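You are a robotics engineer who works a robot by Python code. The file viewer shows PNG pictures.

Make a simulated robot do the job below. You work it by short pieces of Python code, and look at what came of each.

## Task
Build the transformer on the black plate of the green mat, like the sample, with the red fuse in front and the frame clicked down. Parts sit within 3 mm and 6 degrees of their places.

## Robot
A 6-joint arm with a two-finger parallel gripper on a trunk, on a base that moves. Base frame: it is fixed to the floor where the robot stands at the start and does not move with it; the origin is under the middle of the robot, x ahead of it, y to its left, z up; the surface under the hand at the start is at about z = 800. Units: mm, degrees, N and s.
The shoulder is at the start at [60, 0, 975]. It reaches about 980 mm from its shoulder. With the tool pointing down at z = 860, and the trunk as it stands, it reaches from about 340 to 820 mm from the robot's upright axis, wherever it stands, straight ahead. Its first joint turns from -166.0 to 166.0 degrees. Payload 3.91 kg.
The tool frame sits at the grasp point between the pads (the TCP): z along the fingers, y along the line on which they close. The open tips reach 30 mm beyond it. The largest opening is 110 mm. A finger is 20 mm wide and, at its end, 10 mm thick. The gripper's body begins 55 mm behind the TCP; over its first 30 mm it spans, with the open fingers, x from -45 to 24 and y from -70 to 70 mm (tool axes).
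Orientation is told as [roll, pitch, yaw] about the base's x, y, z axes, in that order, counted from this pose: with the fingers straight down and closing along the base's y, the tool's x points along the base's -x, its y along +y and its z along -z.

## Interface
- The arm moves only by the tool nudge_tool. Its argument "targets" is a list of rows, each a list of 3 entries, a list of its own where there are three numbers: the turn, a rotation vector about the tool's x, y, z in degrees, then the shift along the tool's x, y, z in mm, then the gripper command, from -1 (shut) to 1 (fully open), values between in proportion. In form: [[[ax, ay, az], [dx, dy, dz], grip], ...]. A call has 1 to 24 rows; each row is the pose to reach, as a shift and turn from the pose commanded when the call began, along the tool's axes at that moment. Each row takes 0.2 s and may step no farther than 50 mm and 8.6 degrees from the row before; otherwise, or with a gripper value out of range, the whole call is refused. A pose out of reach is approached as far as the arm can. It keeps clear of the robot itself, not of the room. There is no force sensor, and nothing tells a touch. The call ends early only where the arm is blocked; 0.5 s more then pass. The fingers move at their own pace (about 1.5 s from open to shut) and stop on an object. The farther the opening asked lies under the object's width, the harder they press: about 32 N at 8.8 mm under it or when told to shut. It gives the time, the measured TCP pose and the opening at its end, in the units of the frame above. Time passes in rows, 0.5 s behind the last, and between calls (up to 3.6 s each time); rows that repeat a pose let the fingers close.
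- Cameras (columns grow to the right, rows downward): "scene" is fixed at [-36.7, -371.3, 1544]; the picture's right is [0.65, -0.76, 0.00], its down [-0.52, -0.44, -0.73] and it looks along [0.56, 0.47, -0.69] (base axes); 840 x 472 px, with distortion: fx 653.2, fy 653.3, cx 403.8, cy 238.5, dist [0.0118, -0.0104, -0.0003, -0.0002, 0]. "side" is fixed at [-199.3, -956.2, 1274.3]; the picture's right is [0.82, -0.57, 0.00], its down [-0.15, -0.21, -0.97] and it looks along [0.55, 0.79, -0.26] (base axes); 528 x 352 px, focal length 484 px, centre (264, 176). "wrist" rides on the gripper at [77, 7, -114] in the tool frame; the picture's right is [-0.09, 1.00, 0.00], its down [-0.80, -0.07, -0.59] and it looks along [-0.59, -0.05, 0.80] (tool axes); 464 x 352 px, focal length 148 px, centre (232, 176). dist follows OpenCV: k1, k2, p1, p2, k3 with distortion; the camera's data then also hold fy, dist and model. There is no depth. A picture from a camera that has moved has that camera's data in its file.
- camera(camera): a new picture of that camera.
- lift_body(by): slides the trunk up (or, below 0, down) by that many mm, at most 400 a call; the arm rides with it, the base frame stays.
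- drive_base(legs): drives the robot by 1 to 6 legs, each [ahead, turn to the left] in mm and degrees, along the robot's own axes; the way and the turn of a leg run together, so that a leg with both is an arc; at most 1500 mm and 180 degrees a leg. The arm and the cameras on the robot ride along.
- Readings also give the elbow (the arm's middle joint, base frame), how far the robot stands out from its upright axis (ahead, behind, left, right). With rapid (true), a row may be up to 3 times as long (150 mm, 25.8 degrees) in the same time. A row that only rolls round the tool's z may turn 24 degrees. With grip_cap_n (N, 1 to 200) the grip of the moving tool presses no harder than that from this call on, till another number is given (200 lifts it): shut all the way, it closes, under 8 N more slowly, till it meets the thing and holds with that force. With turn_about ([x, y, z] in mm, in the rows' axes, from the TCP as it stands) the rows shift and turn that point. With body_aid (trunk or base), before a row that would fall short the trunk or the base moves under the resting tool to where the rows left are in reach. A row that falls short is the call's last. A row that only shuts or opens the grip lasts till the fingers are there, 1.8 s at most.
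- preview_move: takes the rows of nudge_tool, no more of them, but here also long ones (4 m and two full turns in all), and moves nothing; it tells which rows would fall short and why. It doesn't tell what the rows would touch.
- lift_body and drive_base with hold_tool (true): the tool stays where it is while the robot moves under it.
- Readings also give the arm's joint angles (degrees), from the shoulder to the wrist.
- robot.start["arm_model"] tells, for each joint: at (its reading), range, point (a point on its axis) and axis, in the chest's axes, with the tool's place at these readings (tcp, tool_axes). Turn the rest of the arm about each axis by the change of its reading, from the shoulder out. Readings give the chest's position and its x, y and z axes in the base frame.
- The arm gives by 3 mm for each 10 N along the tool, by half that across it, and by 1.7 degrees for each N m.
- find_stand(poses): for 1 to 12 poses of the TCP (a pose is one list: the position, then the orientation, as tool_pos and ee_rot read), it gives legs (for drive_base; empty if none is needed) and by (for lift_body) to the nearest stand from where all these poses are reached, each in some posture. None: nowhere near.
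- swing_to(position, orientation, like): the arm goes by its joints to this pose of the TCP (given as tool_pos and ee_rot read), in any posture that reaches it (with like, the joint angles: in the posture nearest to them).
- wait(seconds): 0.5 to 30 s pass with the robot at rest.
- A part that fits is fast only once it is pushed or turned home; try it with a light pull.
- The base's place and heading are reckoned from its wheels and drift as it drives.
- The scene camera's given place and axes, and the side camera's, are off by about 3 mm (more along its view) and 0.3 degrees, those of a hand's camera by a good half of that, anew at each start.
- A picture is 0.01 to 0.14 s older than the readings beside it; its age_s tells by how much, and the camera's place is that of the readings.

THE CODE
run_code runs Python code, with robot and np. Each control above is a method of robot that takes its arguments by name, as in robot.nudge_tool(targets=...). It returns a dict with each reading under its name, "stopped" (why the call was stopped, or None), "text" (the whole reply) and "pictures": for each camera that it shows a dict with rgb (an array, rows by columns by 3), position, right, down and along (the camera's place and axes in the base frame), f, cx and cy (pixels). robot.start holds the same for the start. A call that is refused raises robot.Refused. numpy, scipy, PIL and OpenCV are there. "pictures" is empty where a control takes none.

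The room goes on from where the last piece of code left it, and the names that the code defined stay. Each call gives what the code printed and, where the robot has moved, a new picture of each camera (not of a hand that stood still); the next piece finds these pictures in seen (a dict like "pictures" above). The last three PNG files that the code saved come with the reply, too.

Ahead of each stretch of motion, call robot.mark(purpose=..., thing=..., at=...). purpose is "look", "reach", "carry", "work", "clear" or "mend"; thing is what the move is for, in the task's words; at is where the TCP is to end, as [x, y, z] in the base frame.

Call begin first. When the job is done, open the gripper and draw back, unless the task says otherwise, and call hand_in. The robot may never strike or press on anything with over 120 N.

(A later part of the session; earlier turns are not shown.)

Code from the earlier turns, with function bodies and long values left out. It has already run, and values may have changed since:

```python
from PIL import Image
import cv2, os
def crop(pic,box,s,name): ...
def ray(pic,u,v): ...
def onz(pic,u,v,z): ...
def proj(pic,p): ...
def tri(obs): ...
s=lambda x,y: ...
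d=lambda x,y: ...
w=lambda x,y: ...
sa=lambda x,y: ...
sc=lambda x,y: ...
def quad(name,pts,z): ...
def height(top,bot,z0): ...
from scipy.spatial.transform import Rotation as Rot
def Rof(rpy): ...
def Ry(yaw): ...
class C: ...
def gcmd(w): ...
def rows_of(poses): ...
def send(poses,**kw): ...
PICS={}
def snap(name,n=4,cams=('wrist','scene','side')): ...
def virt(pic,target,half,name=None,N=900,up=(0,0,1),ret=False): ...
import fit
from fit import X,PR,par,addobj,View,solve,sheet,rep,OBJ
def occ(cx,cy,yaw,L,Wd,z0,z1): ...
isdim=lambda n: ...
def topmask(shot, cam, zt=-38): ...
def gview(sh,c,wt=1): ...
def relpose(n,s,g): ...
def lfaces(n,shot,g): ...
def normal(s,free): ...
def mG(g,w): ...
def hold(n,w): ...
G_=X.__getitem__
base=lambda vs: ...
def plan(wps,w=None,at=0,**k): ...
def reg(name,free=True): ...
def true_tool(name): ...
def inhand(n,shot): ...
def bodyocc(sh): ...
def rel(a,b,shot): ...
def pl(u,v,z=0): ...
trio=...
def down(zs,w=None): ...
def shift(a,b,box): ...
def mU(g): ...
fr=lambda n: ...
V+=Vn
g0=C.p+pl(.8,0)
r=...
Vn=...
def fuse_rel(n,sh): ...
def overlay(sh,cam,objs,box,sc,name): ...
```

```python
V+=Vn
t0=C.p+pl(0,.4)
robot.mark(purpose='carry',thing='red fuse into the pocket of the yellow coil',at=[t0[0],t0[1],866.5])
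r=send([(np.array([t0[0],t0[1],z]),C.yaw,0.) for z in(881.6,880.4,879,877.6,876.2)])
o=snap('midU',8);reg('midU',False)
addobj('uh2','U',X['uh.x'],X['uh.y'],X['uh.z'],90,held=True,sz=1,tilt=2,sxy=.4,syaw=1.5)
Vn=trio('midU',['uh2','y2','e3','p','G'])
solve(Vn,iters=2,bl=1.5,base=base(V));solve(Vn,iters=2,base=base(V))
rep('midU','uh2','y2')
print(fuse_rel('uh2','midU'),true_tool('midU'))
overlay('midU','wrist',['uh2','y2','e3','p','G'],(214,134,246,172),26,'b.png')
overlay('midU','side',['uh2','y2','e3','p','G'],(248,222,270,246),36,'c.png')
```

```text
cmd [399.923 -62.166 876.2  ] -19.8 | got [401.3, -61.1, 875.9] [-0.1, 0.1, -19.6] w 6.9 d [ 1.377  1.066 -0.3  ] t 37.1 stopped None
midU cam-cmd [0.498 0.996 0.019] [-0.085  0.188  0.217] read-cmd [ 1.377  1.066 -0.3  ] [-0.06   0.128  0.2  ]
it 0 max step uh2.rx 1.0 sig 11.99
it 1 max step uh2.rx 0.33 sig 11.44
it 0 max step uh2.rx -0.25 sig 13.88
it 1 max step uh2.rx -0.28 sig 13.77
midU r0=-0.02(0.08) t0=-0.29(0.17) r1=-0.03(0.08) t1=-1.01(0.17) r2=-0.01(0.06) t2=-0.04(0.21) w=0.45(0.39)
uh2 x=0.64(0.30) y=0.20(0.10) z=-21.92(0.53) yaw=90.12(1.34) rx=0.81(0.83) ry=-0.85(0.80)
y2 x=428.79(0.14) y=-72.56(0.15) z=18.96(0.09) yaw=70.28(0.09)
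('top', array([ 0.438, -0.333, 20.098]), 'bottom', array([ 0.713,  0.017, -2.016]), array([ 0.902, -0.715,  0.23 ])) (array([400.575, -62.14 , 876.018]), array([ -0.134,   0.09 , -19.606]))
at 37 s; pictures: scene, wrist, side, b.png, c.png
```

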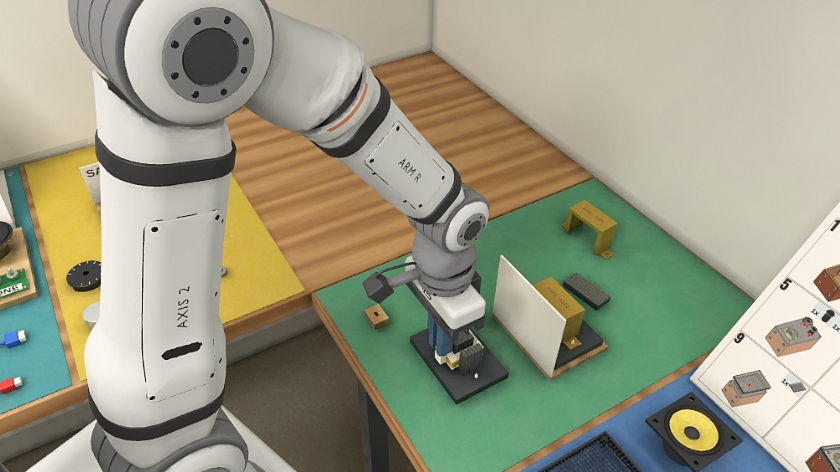

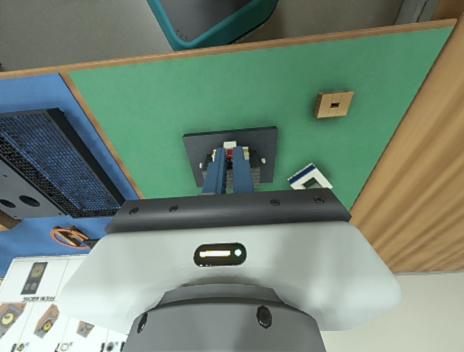

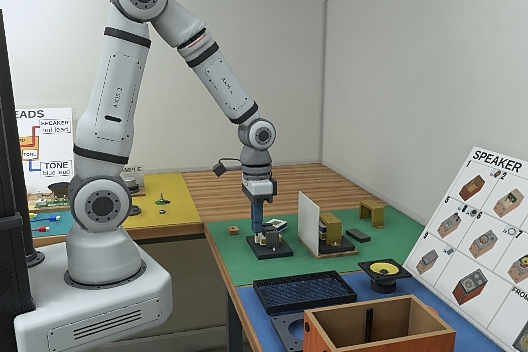

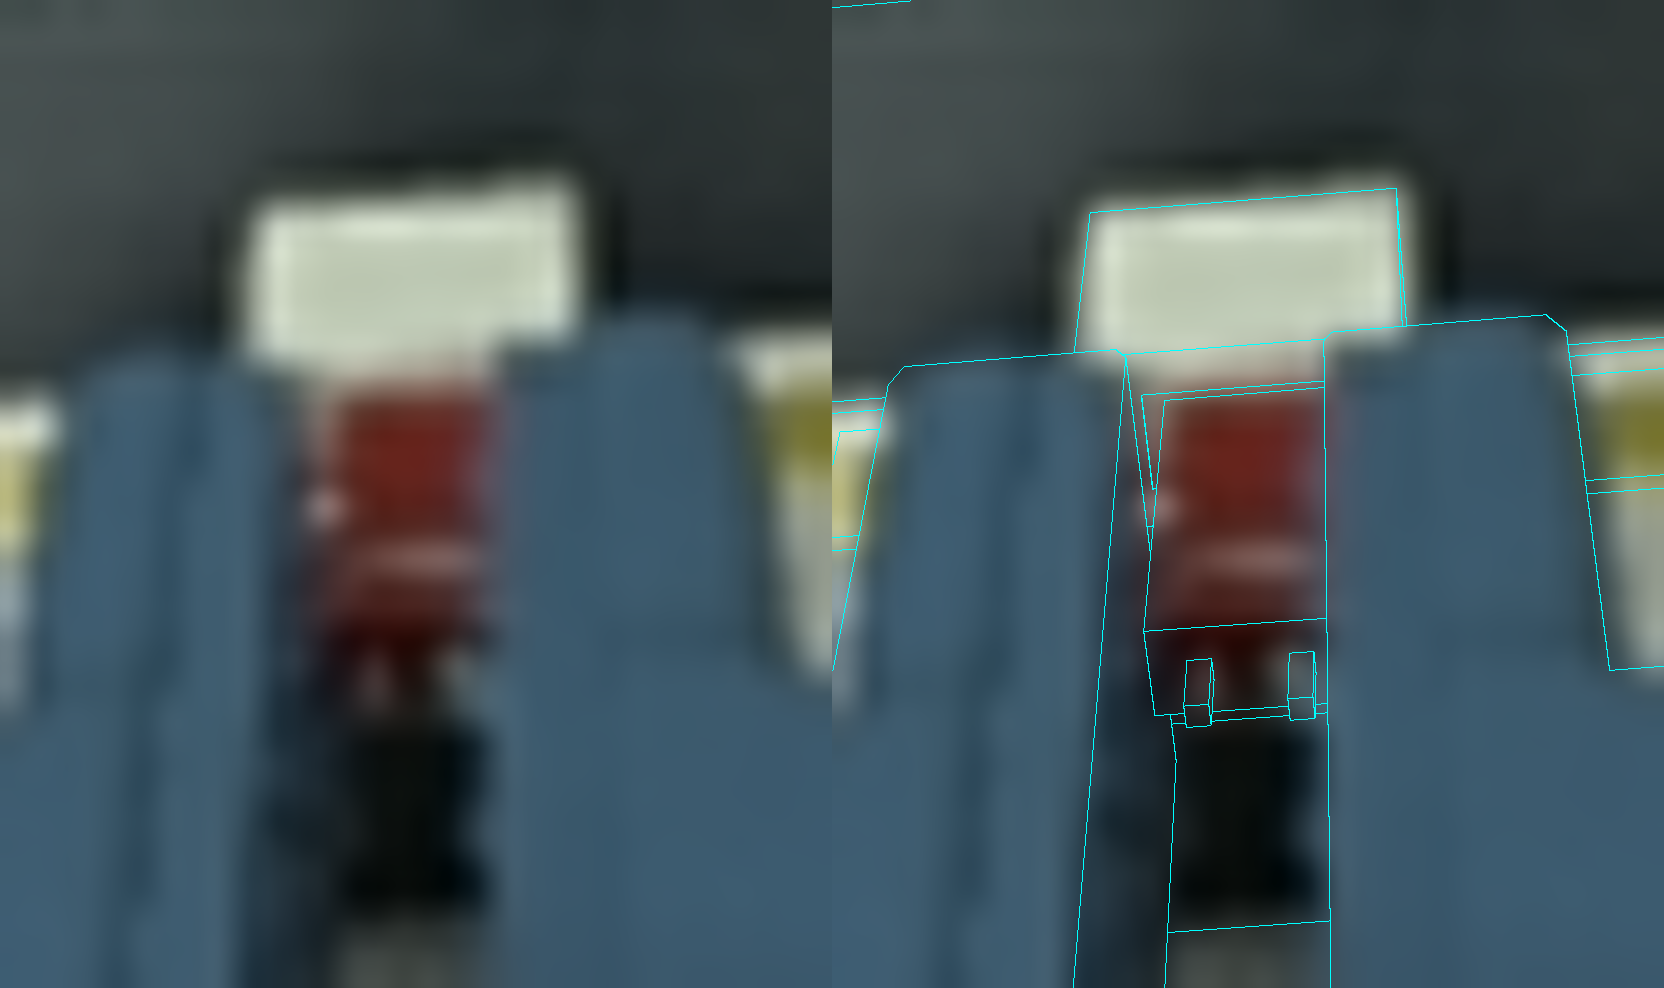

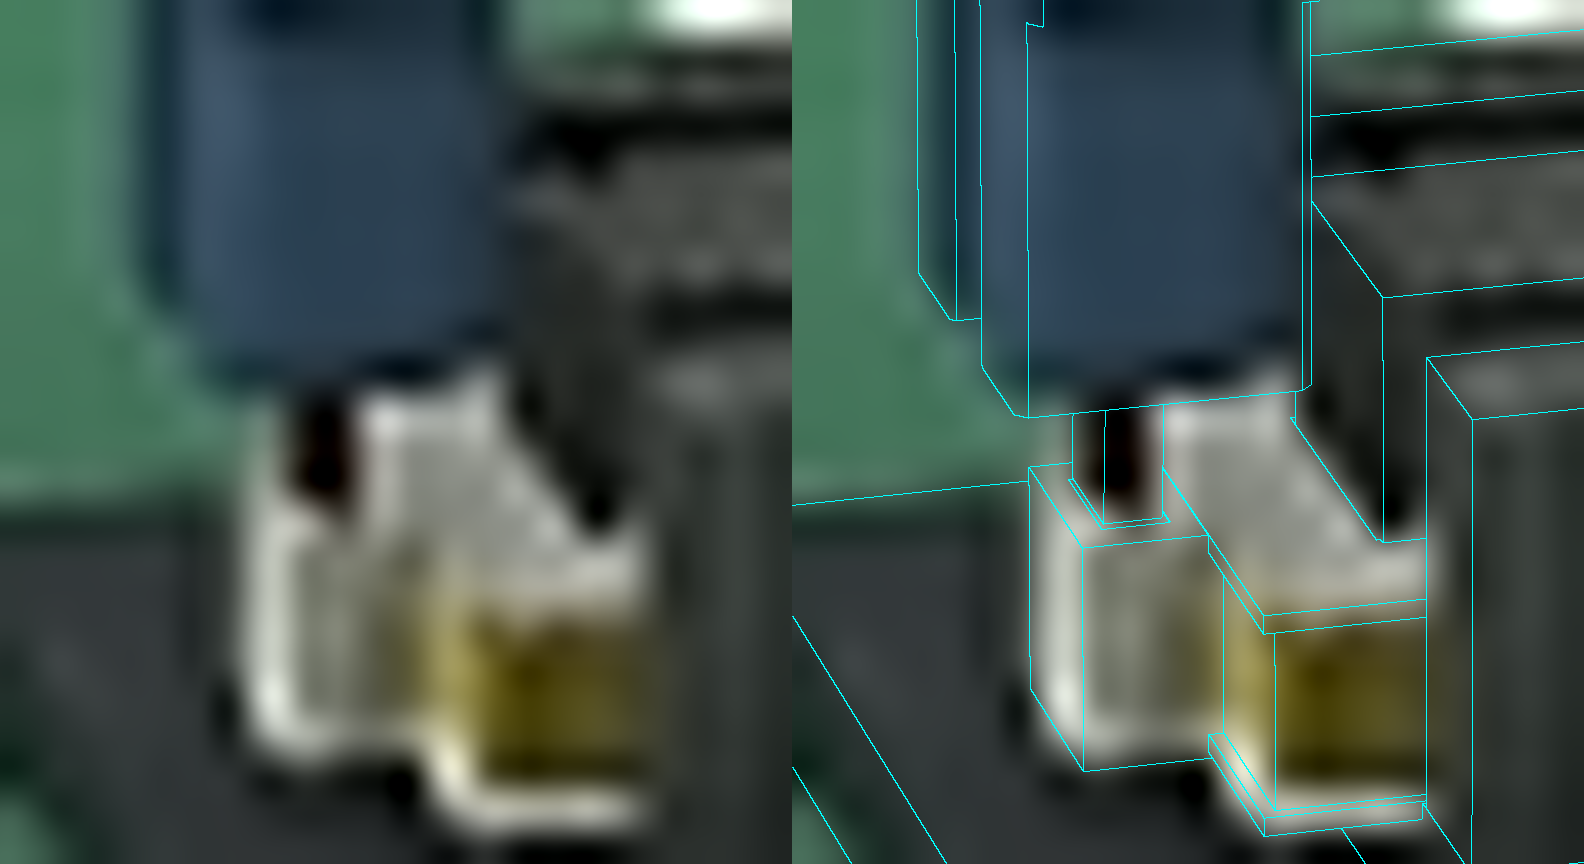

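```python
V+=Vn
r=send(down([875,873.5,872]))
o=snap('midU2',4,('wrist',));reg('midU2',False)
sh,cc=shift(PICS['midU']['wrist'],o['wrist'],(225,152,235,163));print(sh,cc)
Vt=[View('midU2','wrist',['y2','e3','p'],extra=['G','uh2'])]
solve(Vt,lambda n:n.startswith('midU2.'),4,1.3,verbose=False);pt=true_tool('midU2')[0];print(pt,pt-C.p)
if pt[2]-C.p[2]<1.2 and np.abs(sh).max()<.5:
    r=send(down([870,868,866.5,865.3]))
    o=snap('inU',8);reg('inU',False)
    addobj('uh3','U',X['uh.x'],X['uh.y'],-22.4,90,held=True,sz=.6,tilt=1,sxy=.3,syaw=1.5)
    Vn=trio('inU',['uh3','y2','e3','p','G'])
    solve(Vn,iters=2,bl=1.5,base=base(V));solve(Vn,iters=2,base=base(V))
    rep('inU','uh3','y2');print(shift(PICS['midU']['wrist'],o['wrist'],(225,154,235,163)))
    print(fuse_rel('uh3','inU'),true_tool('inU'))
    overlay('inU','wrist',['uh3','y2','e3','p','G'],(214,134,246,172),26,'b.png')
    overlay('inU','side',['uh3','y2','e3','p','G'],(248,222,270,246),36,'c.png')
else: overlay('midU2','wrist',['uh2','y2','e3','p','G'],(214,134,246,172),26,'b.png')
```

```text
cmd [399.923 -62.166 872.   ] -19.8 | got [401.8, -61.2, 872.1] [-0.2, 0.1, -19.6] w 6.9 d [1.877 0.966 0.1  ] t 38.1 stopped None
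midU2 cam-cmd [0.581 1.413 0.32 ] [0.057 0.203 0.245] read-cmd [1.877 0.966 0.1  ] [-0.155  0.162  0.2  ]
[-0.177 -0.042] 0.8914813761542942
[400.883 -61.771 872.   ] [0.96  0.395 0.   ]
cmd [399.923 -62.166 865.3  ] -19.8 | got [400.2, -62.0, 864.9] [-0.1, 0.1, -19.6] w 6.9 d [ 0.277  0.166 -0.4  ] t 39.2 stopped None
inU cam-cmd [1.014 0.83  0.826] [-0.066  0.255  0.132] read-cmd [ 0.277  0.166 -0.4  ] [-0.06   0.128  0.2  ]
it 0 max step uh3.z 0.36 sig 10.9
it 1 max step uh3.yaw 0.1 sig 10.86
it 0 max step uh3.z 0.24 sig 13.43
it 1 max step uh3.yaw -0.22 sig 13.38
inU r0=-0.00(0.08) t0=0.03(0.16) r1=0.07(0.08) t1=-0.06(0.16) r2=0.03(0.06) t2=-0.07(0.20) w=0.44(0.38)
uh3 x=0.37(0.21) y=0.19(0.11) z=-21.72(0.36) yaw=90.05(1.42) rx=0.38(0.94) ry=-0.18(0.97)
y2 x=428.75(0.14) y=-72.54(0.14) z=18.98(0.09) yaw=70.24(0.08)
(array([-0.133, -0.264], dtype=float32), 0.793266001015821)
('top', array([0.79 , 0.065, 9.72 ]), 'bottom', array([  0.803,   0.295, -12.407]), array([ 0.596, -0.035,  0.207])) (array([400.597, -61.732, 865.44 ]), array([ -0.149,   0.22 , -19.601]))
at 39 s; pictures: scene, wrist, side, b.png, c.png
```

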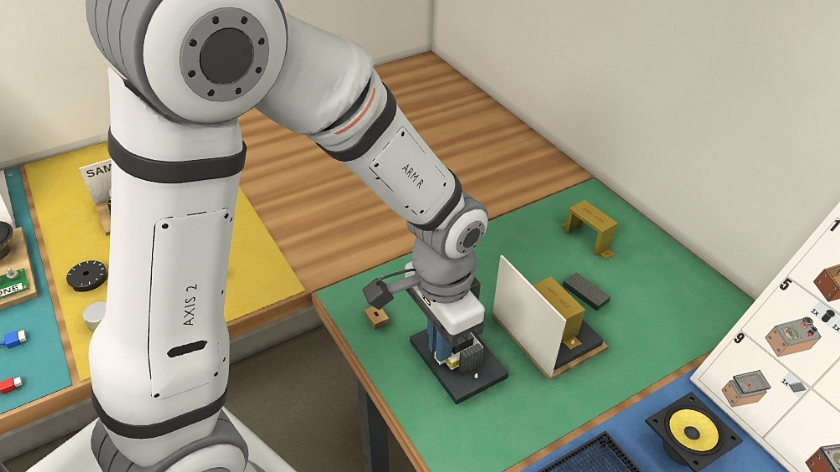

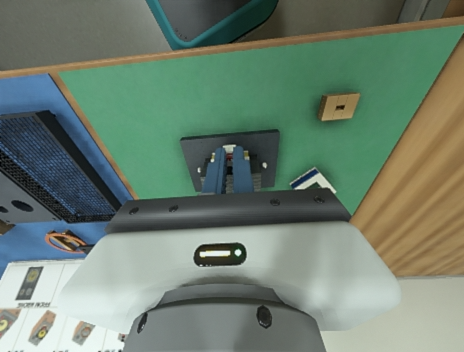

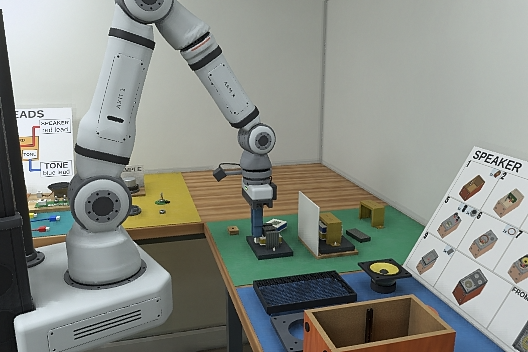

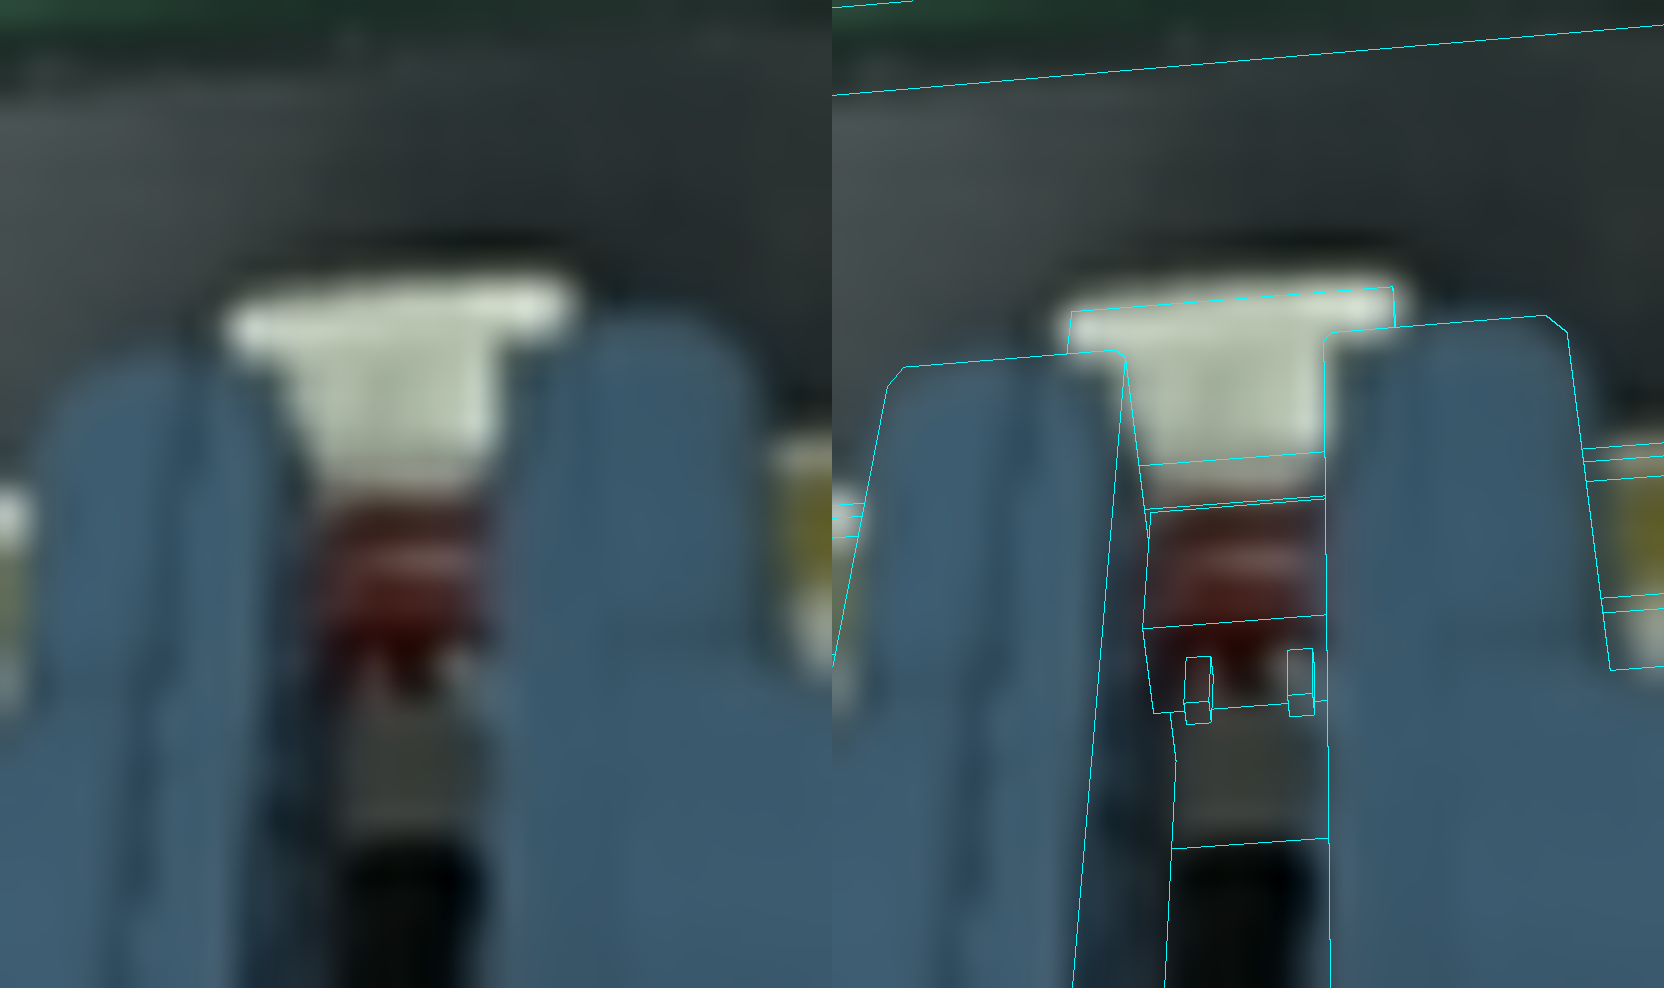

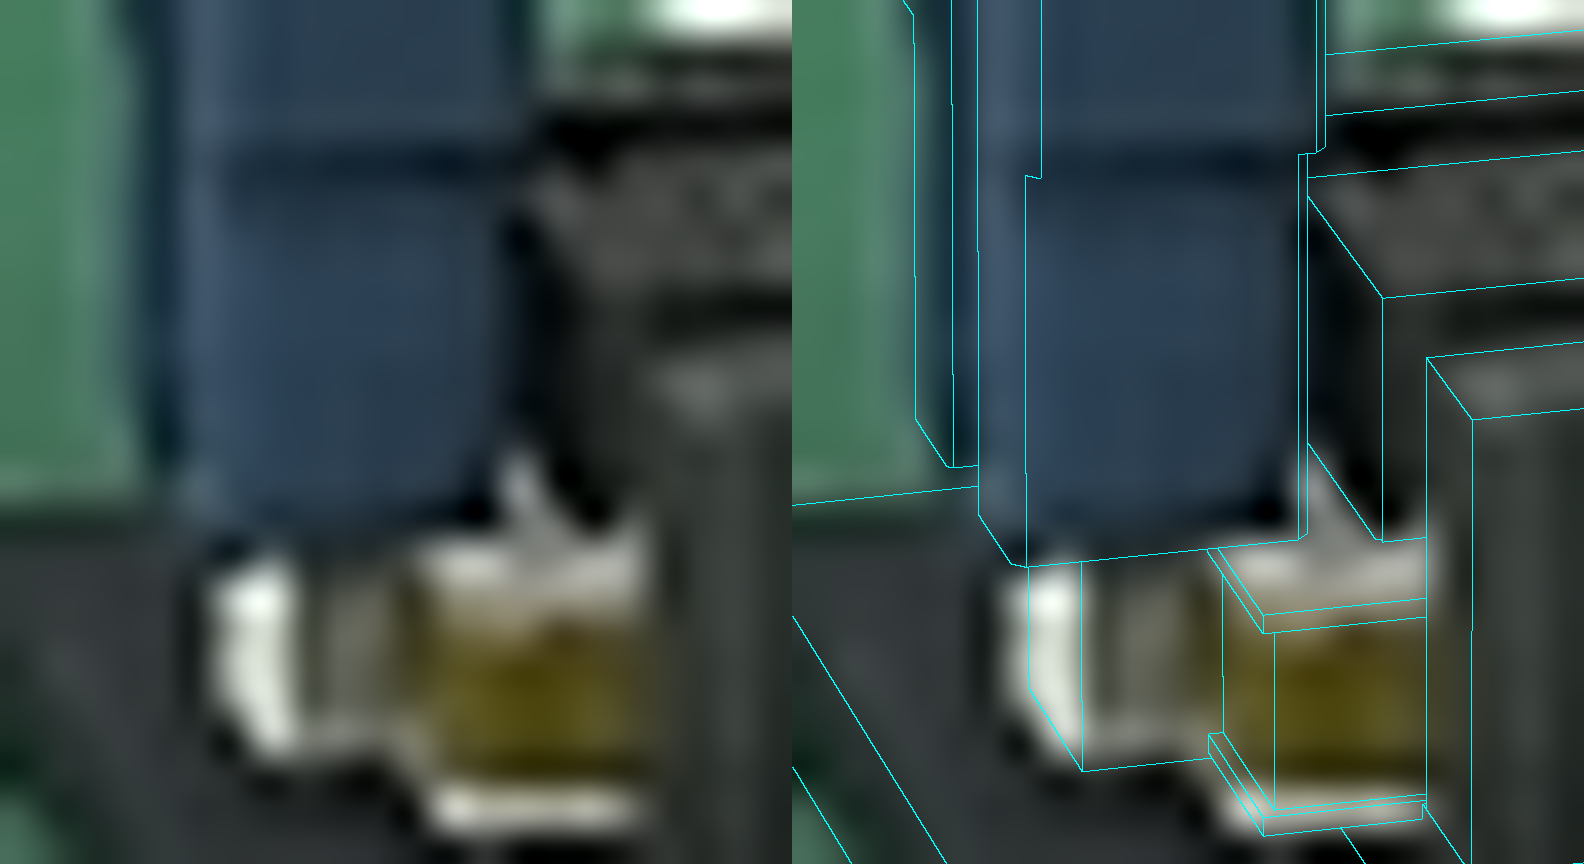

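```python
V+=Vn
robot.mark(purpose='clear',thing='red fuse',at=[C.p[0],C.p[1],900])
r=send(hold(1,20.))
yb=X['b.yaw']-180;a=np.radians(yb)
g0=np.array([X['b.x']-16*np.cos(a)-.3,X['b.y']-16*np.sin(a),832.3])
robot.mark(purpose='reach',thing='blue coil',at=list(g0))
ps=plan([((C.p[0],C.p[1],905),-20),((g0[0]-3,g0[1]-2,900),yb+2),(g0,yb)],w=68,at=2,v=28,blend=22,acc=.3)
print(np.array([[*p,y,w] for p,y,w in ps]).round(0))
r=send(ps)
o=snap('atB',6);reg('atB')
pk=np.array([X['y2.x'],X['y2.y']])+pl(0,29.8)[:2]
addobj('u2','U',pk[0],pk[1],43.5,70.3,sz=2,sxy=.5,syaw=2)
Vn=[View('atB','wrist',['b','G']),View('atB','scene',['b','G'],hide=[bodyocc('atB')]),View('atB','scene',['u2','y2','e3','p'],hide=[bodyocc('atB'),'G']),View('atB','side',['u2','y2','e3','p'],wt=.6)]
solve(Vn,iters=2,bl=1.6,base=base(V));solve(Vn,iters=3,base=base(V))
rep('atB','b','u2','y2','e3');sheet(Vn,'a.png',4,480)
print(inhand('b','atB'),fuse_rel('u2','atB'),true_tool('atB'))
overlay('atB','scene',['u2','y2','e3','p'],(425,325,475,380),16,'b.png')
```

```text
cmd [399.923 -62.166 865.3  ] -19.8 | got [400.2, -62.0, 865.0] [-0.1, 0.1, -19.6] w 20.0 d [ 0.277  0.166 -0.3  ] t 40.0 stopped None
[[400. -62. 873. -20.  20.]
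 [400. -62. 888. -20.  20.]
 [411. -52. 904. -25.  68.]
 [428. -36. 904. -32.  68.]
 [446. -20. 903. -40.  68.]
 [464.  -4. 902. -47.  68.]
 [482.  12. 901. -55.  68.]
 [499.  28. 899. -62.  68.]
 [509.  36. 878. -66.  68.]
 [510.  37. 855. -67.  68.]
 [511.  37. 840. -67.  68.]
 [511.  37. 832. -68.  68.]]
cmd [510.875  37.359 832.3  ] -67.69 | got [510.7, 36.3, 831.1] [0.1, 0.0, -67.4] w 68.0 d [-0.175 -1.059 -1.2  ] t 42.8 stopped None
atB cam-cmd [-1.88   0.088  1.05 ] [0.093 0.077 0.187] read-cmd [-0.175 -1.059 -1.2  ] [ 0.038 -0.092  0.29 ]
it 0 max step atB.w 0.34 sig 12.4
it 1 max step u2.yaw -0.24 sig 12.11
it 0 max step u2.yaw -0.79 sig 15.92
it 1 max step u2.yaw -0.23 sig 15.64
it 2 max step u2.yaw 0.47 sig 15.64
atB r0=0.01(0.09) t0=0.51(0.15) r1=0.01(0.09) t1=-0.01(0.15) r2=-0.04(0.08) t2=0.14(0.19) w=0.85(0.43)
b x=517.22(0.14) y=22.52(0.13) z=0.00(0.00) yaw=112.34(0.09)
u2 x=400.17(0.39) y=-62.04(0.31) z=43.13(0.69) yaw=69.42(1.67)
y2 x=428.72(0.13) y=-72.55(0.13) z=19.00(0.08) yaw=70.29(0.08)
e3 x=428.53(0.14) y=-73.00(0.14) z=7.78(0.13) yaw=70.34(0.08)
(array([ 15.855,   0.407, -32.696]), array([  0.015,   0.052, 179.916])) ('top', array([0.263, 0.634, 8.738]), 'bottom', array([  0.263,   0.634, -13.4  ]), array([ 0.   ,  0.   , -0.869])) (array([510.796,  36.987, 832.326]), array([  0.015,   0.052, -67.575]))
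at 43 s; pictures: scene, wrist, side, a.png, b.png
```

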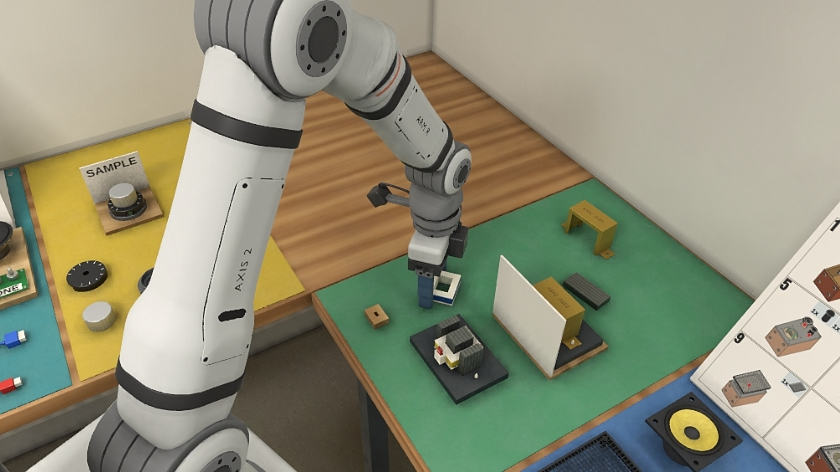

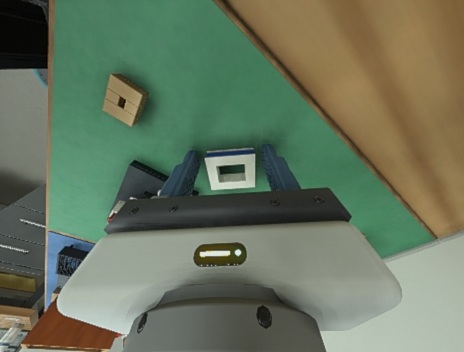

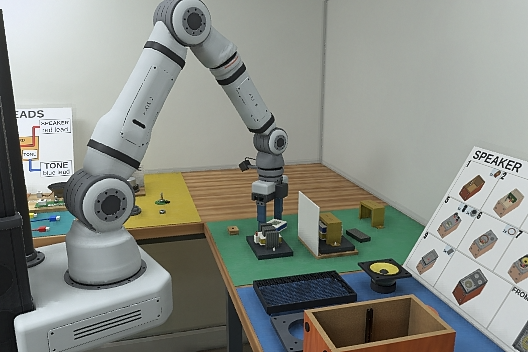

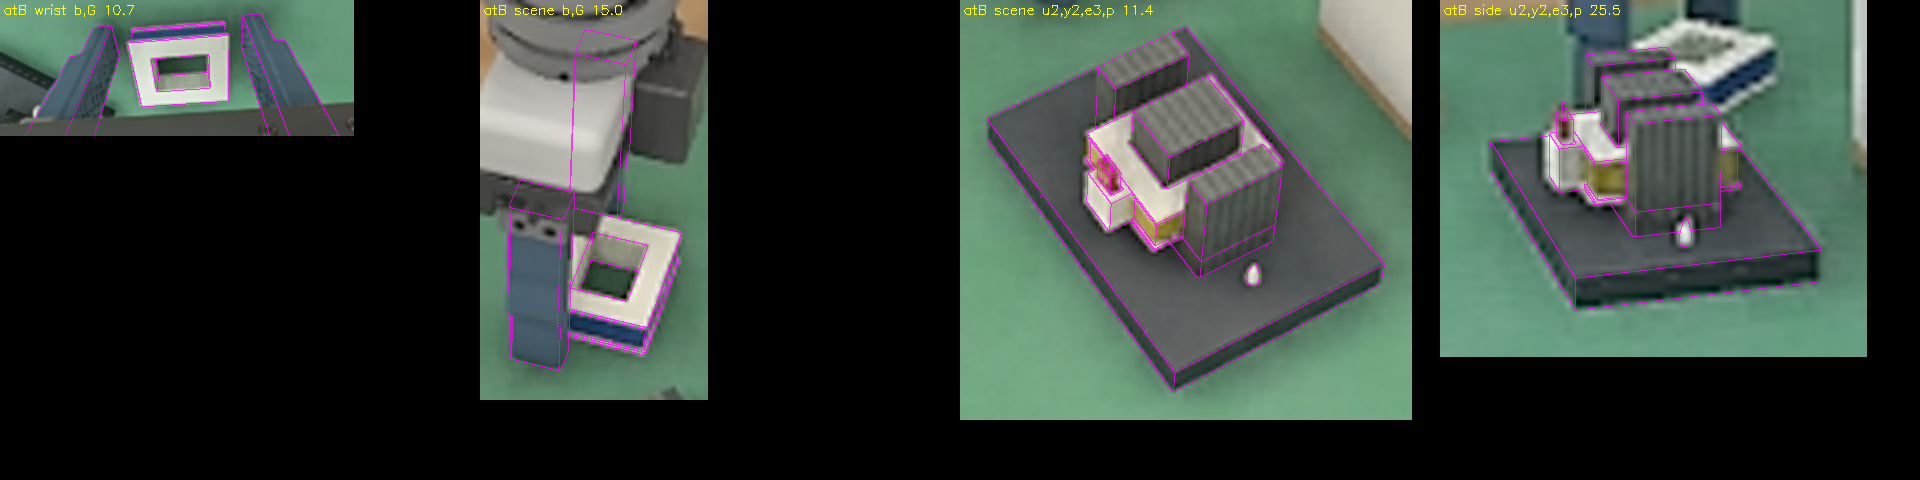

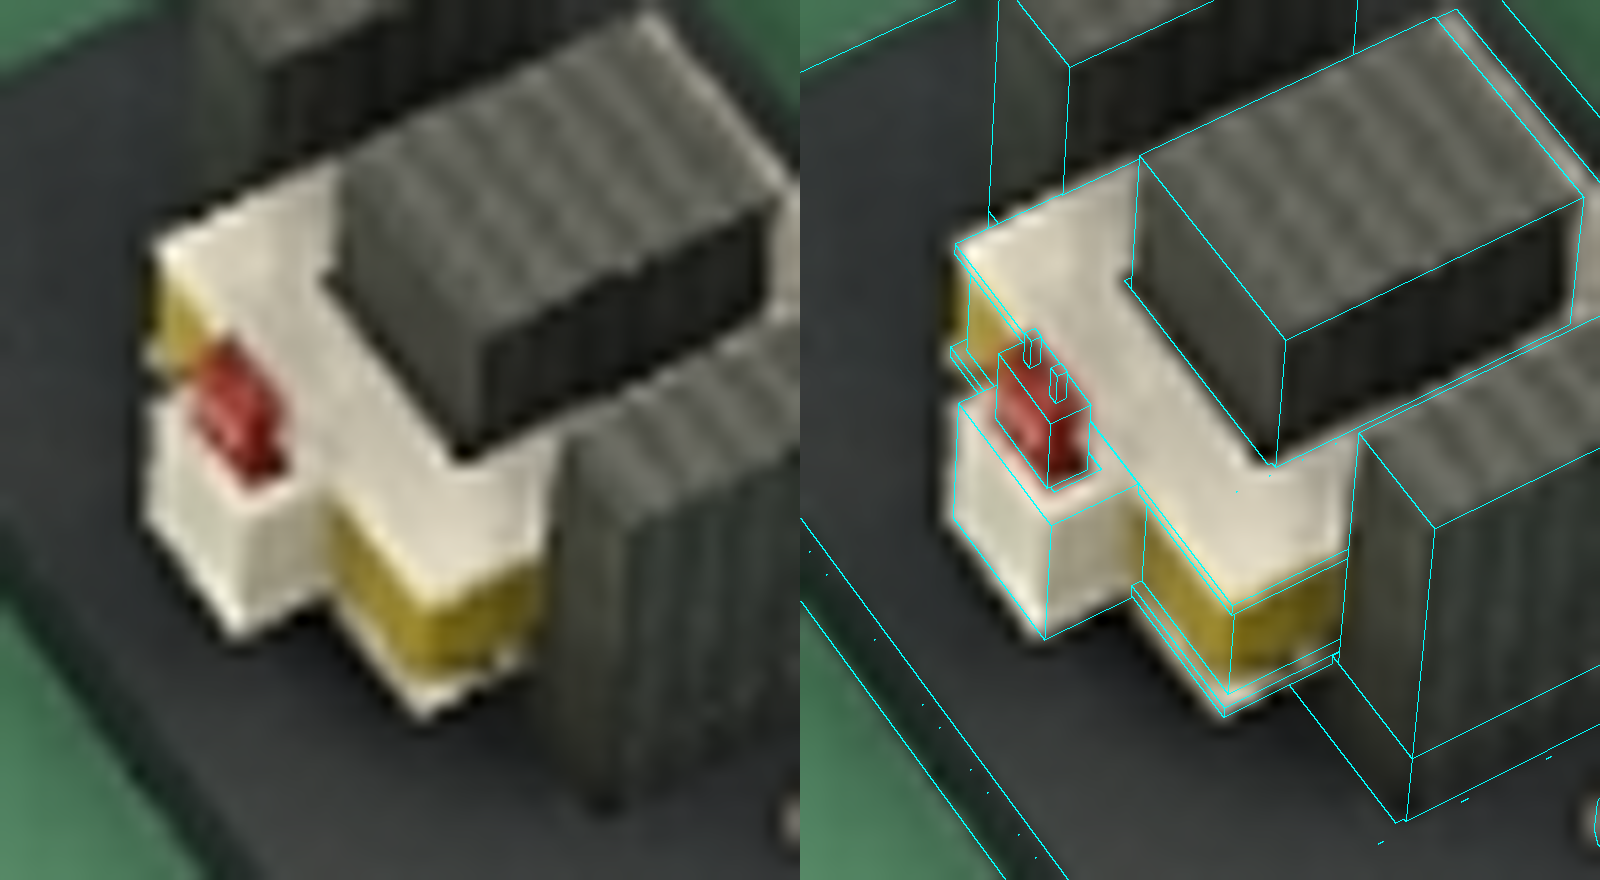

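```python
V+=Vn
robot.mark(purpose='reach',thing='blue coil',at=list(C.p))
r=send(hold(1,0.))
if 47<r['gripper_width']<54:
    t0=np.array([433.6,-57.9,890.])
    robot.mark(purpose='carry',thing='blue coil onto the middle leg of the E core',at=list(t0))
    ps=plan([((C.p[0],C.p[1],910),-68),((t0[0]+1,t0[1]+2,912),-108),(t0,-109.6)],v=30,blend=25,acc=.3)
    print(np.array([[*p,y] for p,y,w in ps]).round(0))
    r=send(ps)
    o=snap('preB',6);reg('preB')
    addobj('bh','B',15.86,0,-32.7,180,held=True,sz=.6,tilt=1,sxy=.5,syaw=.6)
    Vn=trio('preB',['bh','u2','y2','e3','p','G'])
    solve(Vn,iters=2,bl=1.6,base=base(V));solve(Vn,iters=3,base=base(V))
    rep('preB','bh','e3','p');sheet(Vn,'a.png',3,620)
    print(rel('bh','e3','preB'),true_tool('preB'))
    overlay('preB','wrist',['bh','u2','y2','e3','p','G'],(180,90,290,200),8,'b.png')
```

```text
cmd [510.875  37.359 832.3  ] -67.69 | got [510.9, 36.4, 830.9] [0.1, 0.0, -67.4] w 50.6 d [ 0.025 -0.959 -1.4  ] t 44.0 stopped None
[[ 511.   37.  840.  -68.]
 [ 511.   37.  856.  -68.]
 [ 511.   37.  880.  -68.]
 [ 506.   32.  905.  -70.]
 [ 493.   15.  910.  -78.]
 [ 479.   -2.  911.  -85.]
 [ 465.  -19.  911.  -92.]
 [ 451.  -36.  912.  -99.]
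 [ 439.  -51.  909. -106.]
 [ 434.  -57.  898. -109.]
 [ 434.  -58.  890. -110.]]
cmd [433.6 -57.9 890. ] -109.6 | got [433.8, -59.0, 889.9] [0.0, 0.1, -109.6] w 50.6 d [ 0.2 -1.1 -0.1] t 46.7 stopped None
preB cam-cmd [-0.578 -0.527  1.119] [ 0.072  0.012 -0.027] read-cmd [ 0.2 -1.1 -0.1] [ 0.094 -0.034 -0.   ]
it 0 max step bh.z 0.43 sig 13.74
it 1 max step preB.t2 0.12 sig 13.51
it 0 max step u2.yaw -0.42 sig 16.89
it 1 max step preB.w 0.1 sig 16.8
it 2 max step E.b 0.05 sig 16.83
preB r0=-0.01(0.08) t0=-0.33(0.15) r1=0.02(0.08) t1=-0.05(0.16) r2=-0.03(0.08) t2=0.11(0.21) w=0.63(0.38)
bh x=15.60(0.10) y=0.08(0.05) z=-32.33(0.18) yaw=179.59(0.11) rx=0.08(0.16) ry=-0.48(0.15)
e3 x=428.55(0.13) y=-73.02(0.13) z=7.90(0.12) yaw=70.31(0.08)
p x=428.38(0.12) y=-72.46(0.13) z=0.00(0.00) yaw=70.48(0.04)
(array([-0.351,  0.383, 50.558]), array([ 0.111, -0.519, -0.36 ])) (array([433.247, -58.525, 890.385]), array([  -0.027,    0.037, -109.641]))
at 47 s; pictures: scene, wrist, side, a.png, b.png
```

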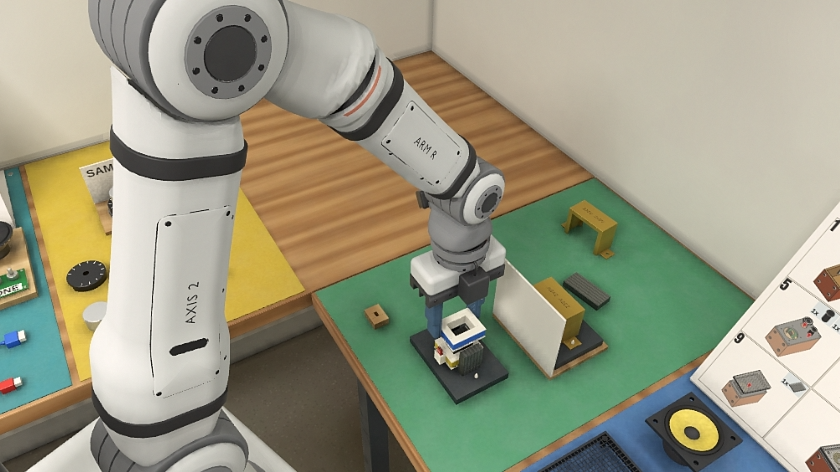

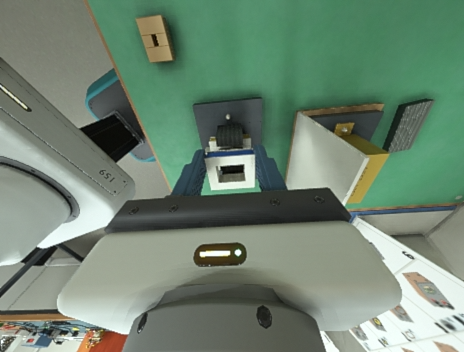

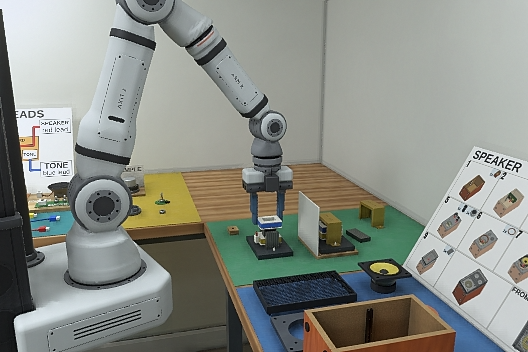

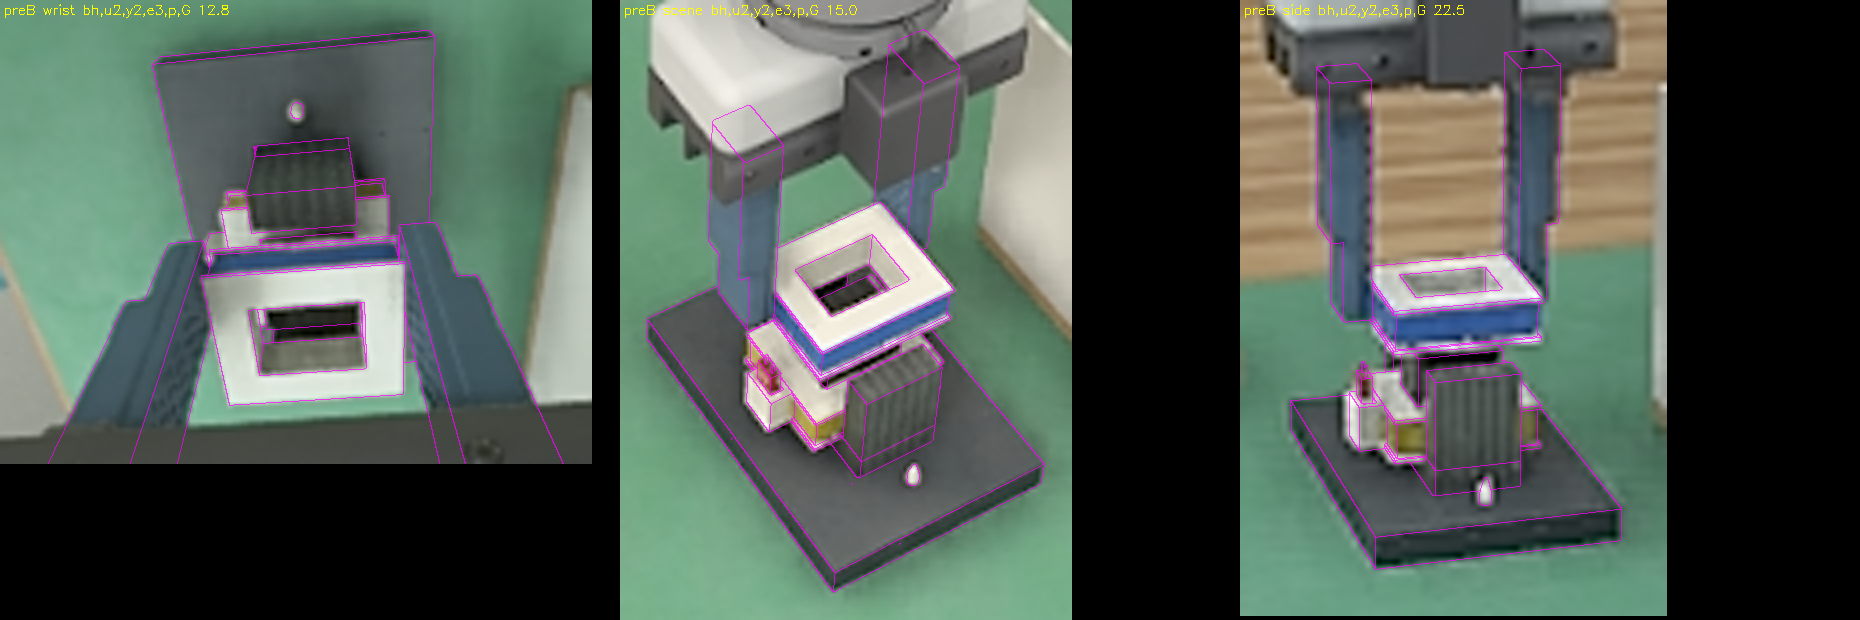

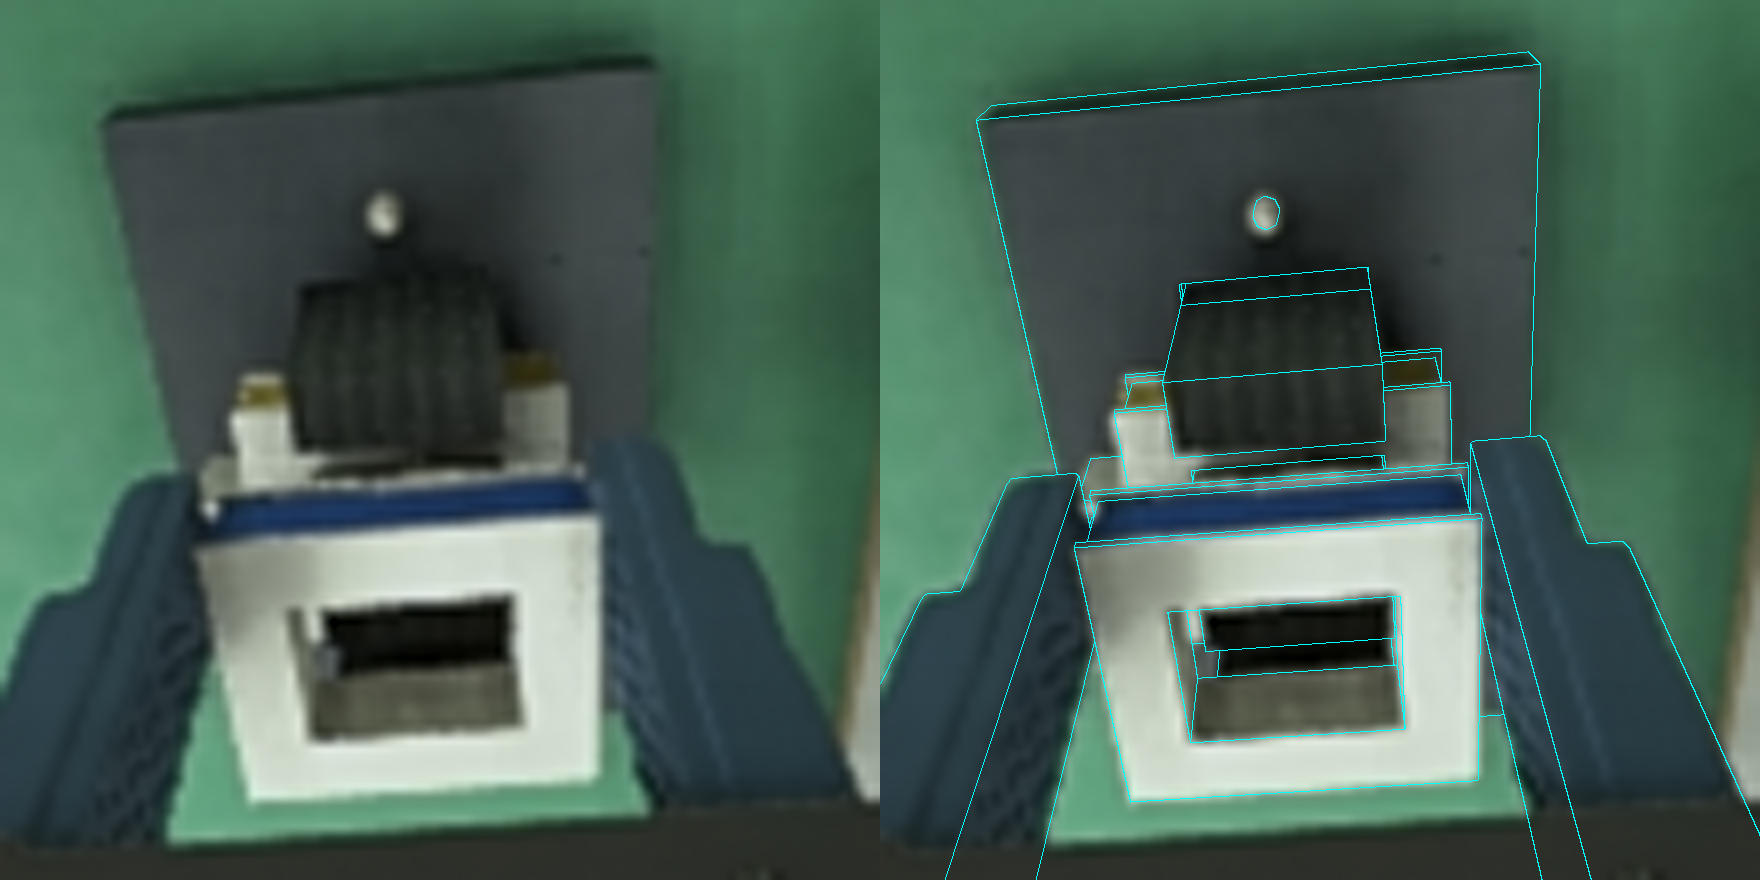

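```python
V+=Vn
t0=C.p+pl(.35,-.38)
robot.mark(purpose='carry',thing='blue coil down onto the yellow coil',at=[t0[0],t0[1],866])
r=send([(np.array([t0[0],t0[1],z]),-109.35,0.) for z in(887.5,885,883,881,879.3)])
o=snap('midB',4,('wrist',));reg('midB',False)
sh,cc=shift(PICS['preB']['wrist'],o['wrist'],(203,174,258,191));print(sh,cc)
Vt=[View('midB','wrist',['y2','e3','p'],extra=['G','bh'])]
solve(Vt,lambda n:n.startswith('midB.'),4,1.3,verbose=False);pt=true_tool('midB')[0];print(pt,pt-C.p,rel('bh','e3','midB'))
if pt[2]-C.p[2]<1.5 and np.abs(sh).max()<.5:
    r=send(down([876.5,872.5,869,867,865.7]))
    o=snap('inB',6);reg('inB',False)
    addobj('bh2','B',15.6,0.08,-32.35,179.6,held=True,sz=.6,tilt=1,sxy=.5,syaw=.6)
    Vn=trio('inB',['bh2','u2','y2','e3','p','G'])
    solve(Vn,iters=2,bl=1.6,base=base(V));solve(Vn,iters=2,base=base(V))
    rep('inB','bh2','e3','u2');sheet(Vn,'a.png',3,620)
    print(rel('bh2','e3','inB'),true_tool('inB'))
crop(o['wrist'],(180,90,290,200),8,'b.png')
```

```text
cmd [434.075 -57.697 879.3  ] -109.35 | got [433.2, -56.5, 878.9] [-0.1, -0.2, -109.2] w 50.6 d [-0.875  1.197 -0.4  ] t 48.1 stopped None
midB cam-cmd [ 0.386  1.922 -0.313] [0.123 0.067 0.172] read-cmd [-0.875  1.197 -0.4  ] [-0.156  0.16   0.15 ]
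[ 0.015 -0.082] 0.9863287926709635
[434.301 -57.65  878.375] [ 0.226  0.047 -0.925] (array([ 0.759, -0.392, 38.582]), array([ 0.148, -0.394, -0.001]))
cmd [434.075 -57.697 865.7  ] -109.35 | got [435.0, -58.2, 868.5] [0.0, -0.2, -109.2] w 50.6 d [ 0.925 -0.503  2.8  ] t 49.2 stopped None
inB cam-cmd [0.959 0.626 0.159] [ 0.016 -0.038  0.141] read-cmd [ 0.925 -0.503  2.8  ] [-0.189  0.066  0.15 ]
it 0 max step inB.t0 -0.56 sig 12.3
it 1 max step bh2.ry 0.29 sig 11.75
it 0 max step inB.w 0.37 sig 14.77
it 1 max step bh2.rx 0.11 sig 14.64
inB r0=0.11(0.08) t0=-0.83(0.14) r1=-0.04(0.08) t1=-0.13(0.14) r2=-0.05(0.07) t2=0.27(0.18) w=0.62(0.38)
bh2 x=15.86(0.10) y=0.01(0.05) z=-32.32(0.16) yaw=179.87(0.10) rx=0.14(0.17) ry=0.77(0.18)
e3 x=428.71(0.12) y=-72.94(0.12) z=7.57(0.09) yaw=70.32(0.07)
u2 x=400.04(0.33) y=-62.18(0.26) z=43.58(0.54) yaw=69.16(1.30)
(array([ 0.288, -0.191, 27.955]), array([0.123, 0.739, 0.296])) (array([434.189, -57.769, 867.452]), array([   0.019,    0.029, -109.253]))
at 49 s; pictures: scene, wrist, side, a.png, b.png
```

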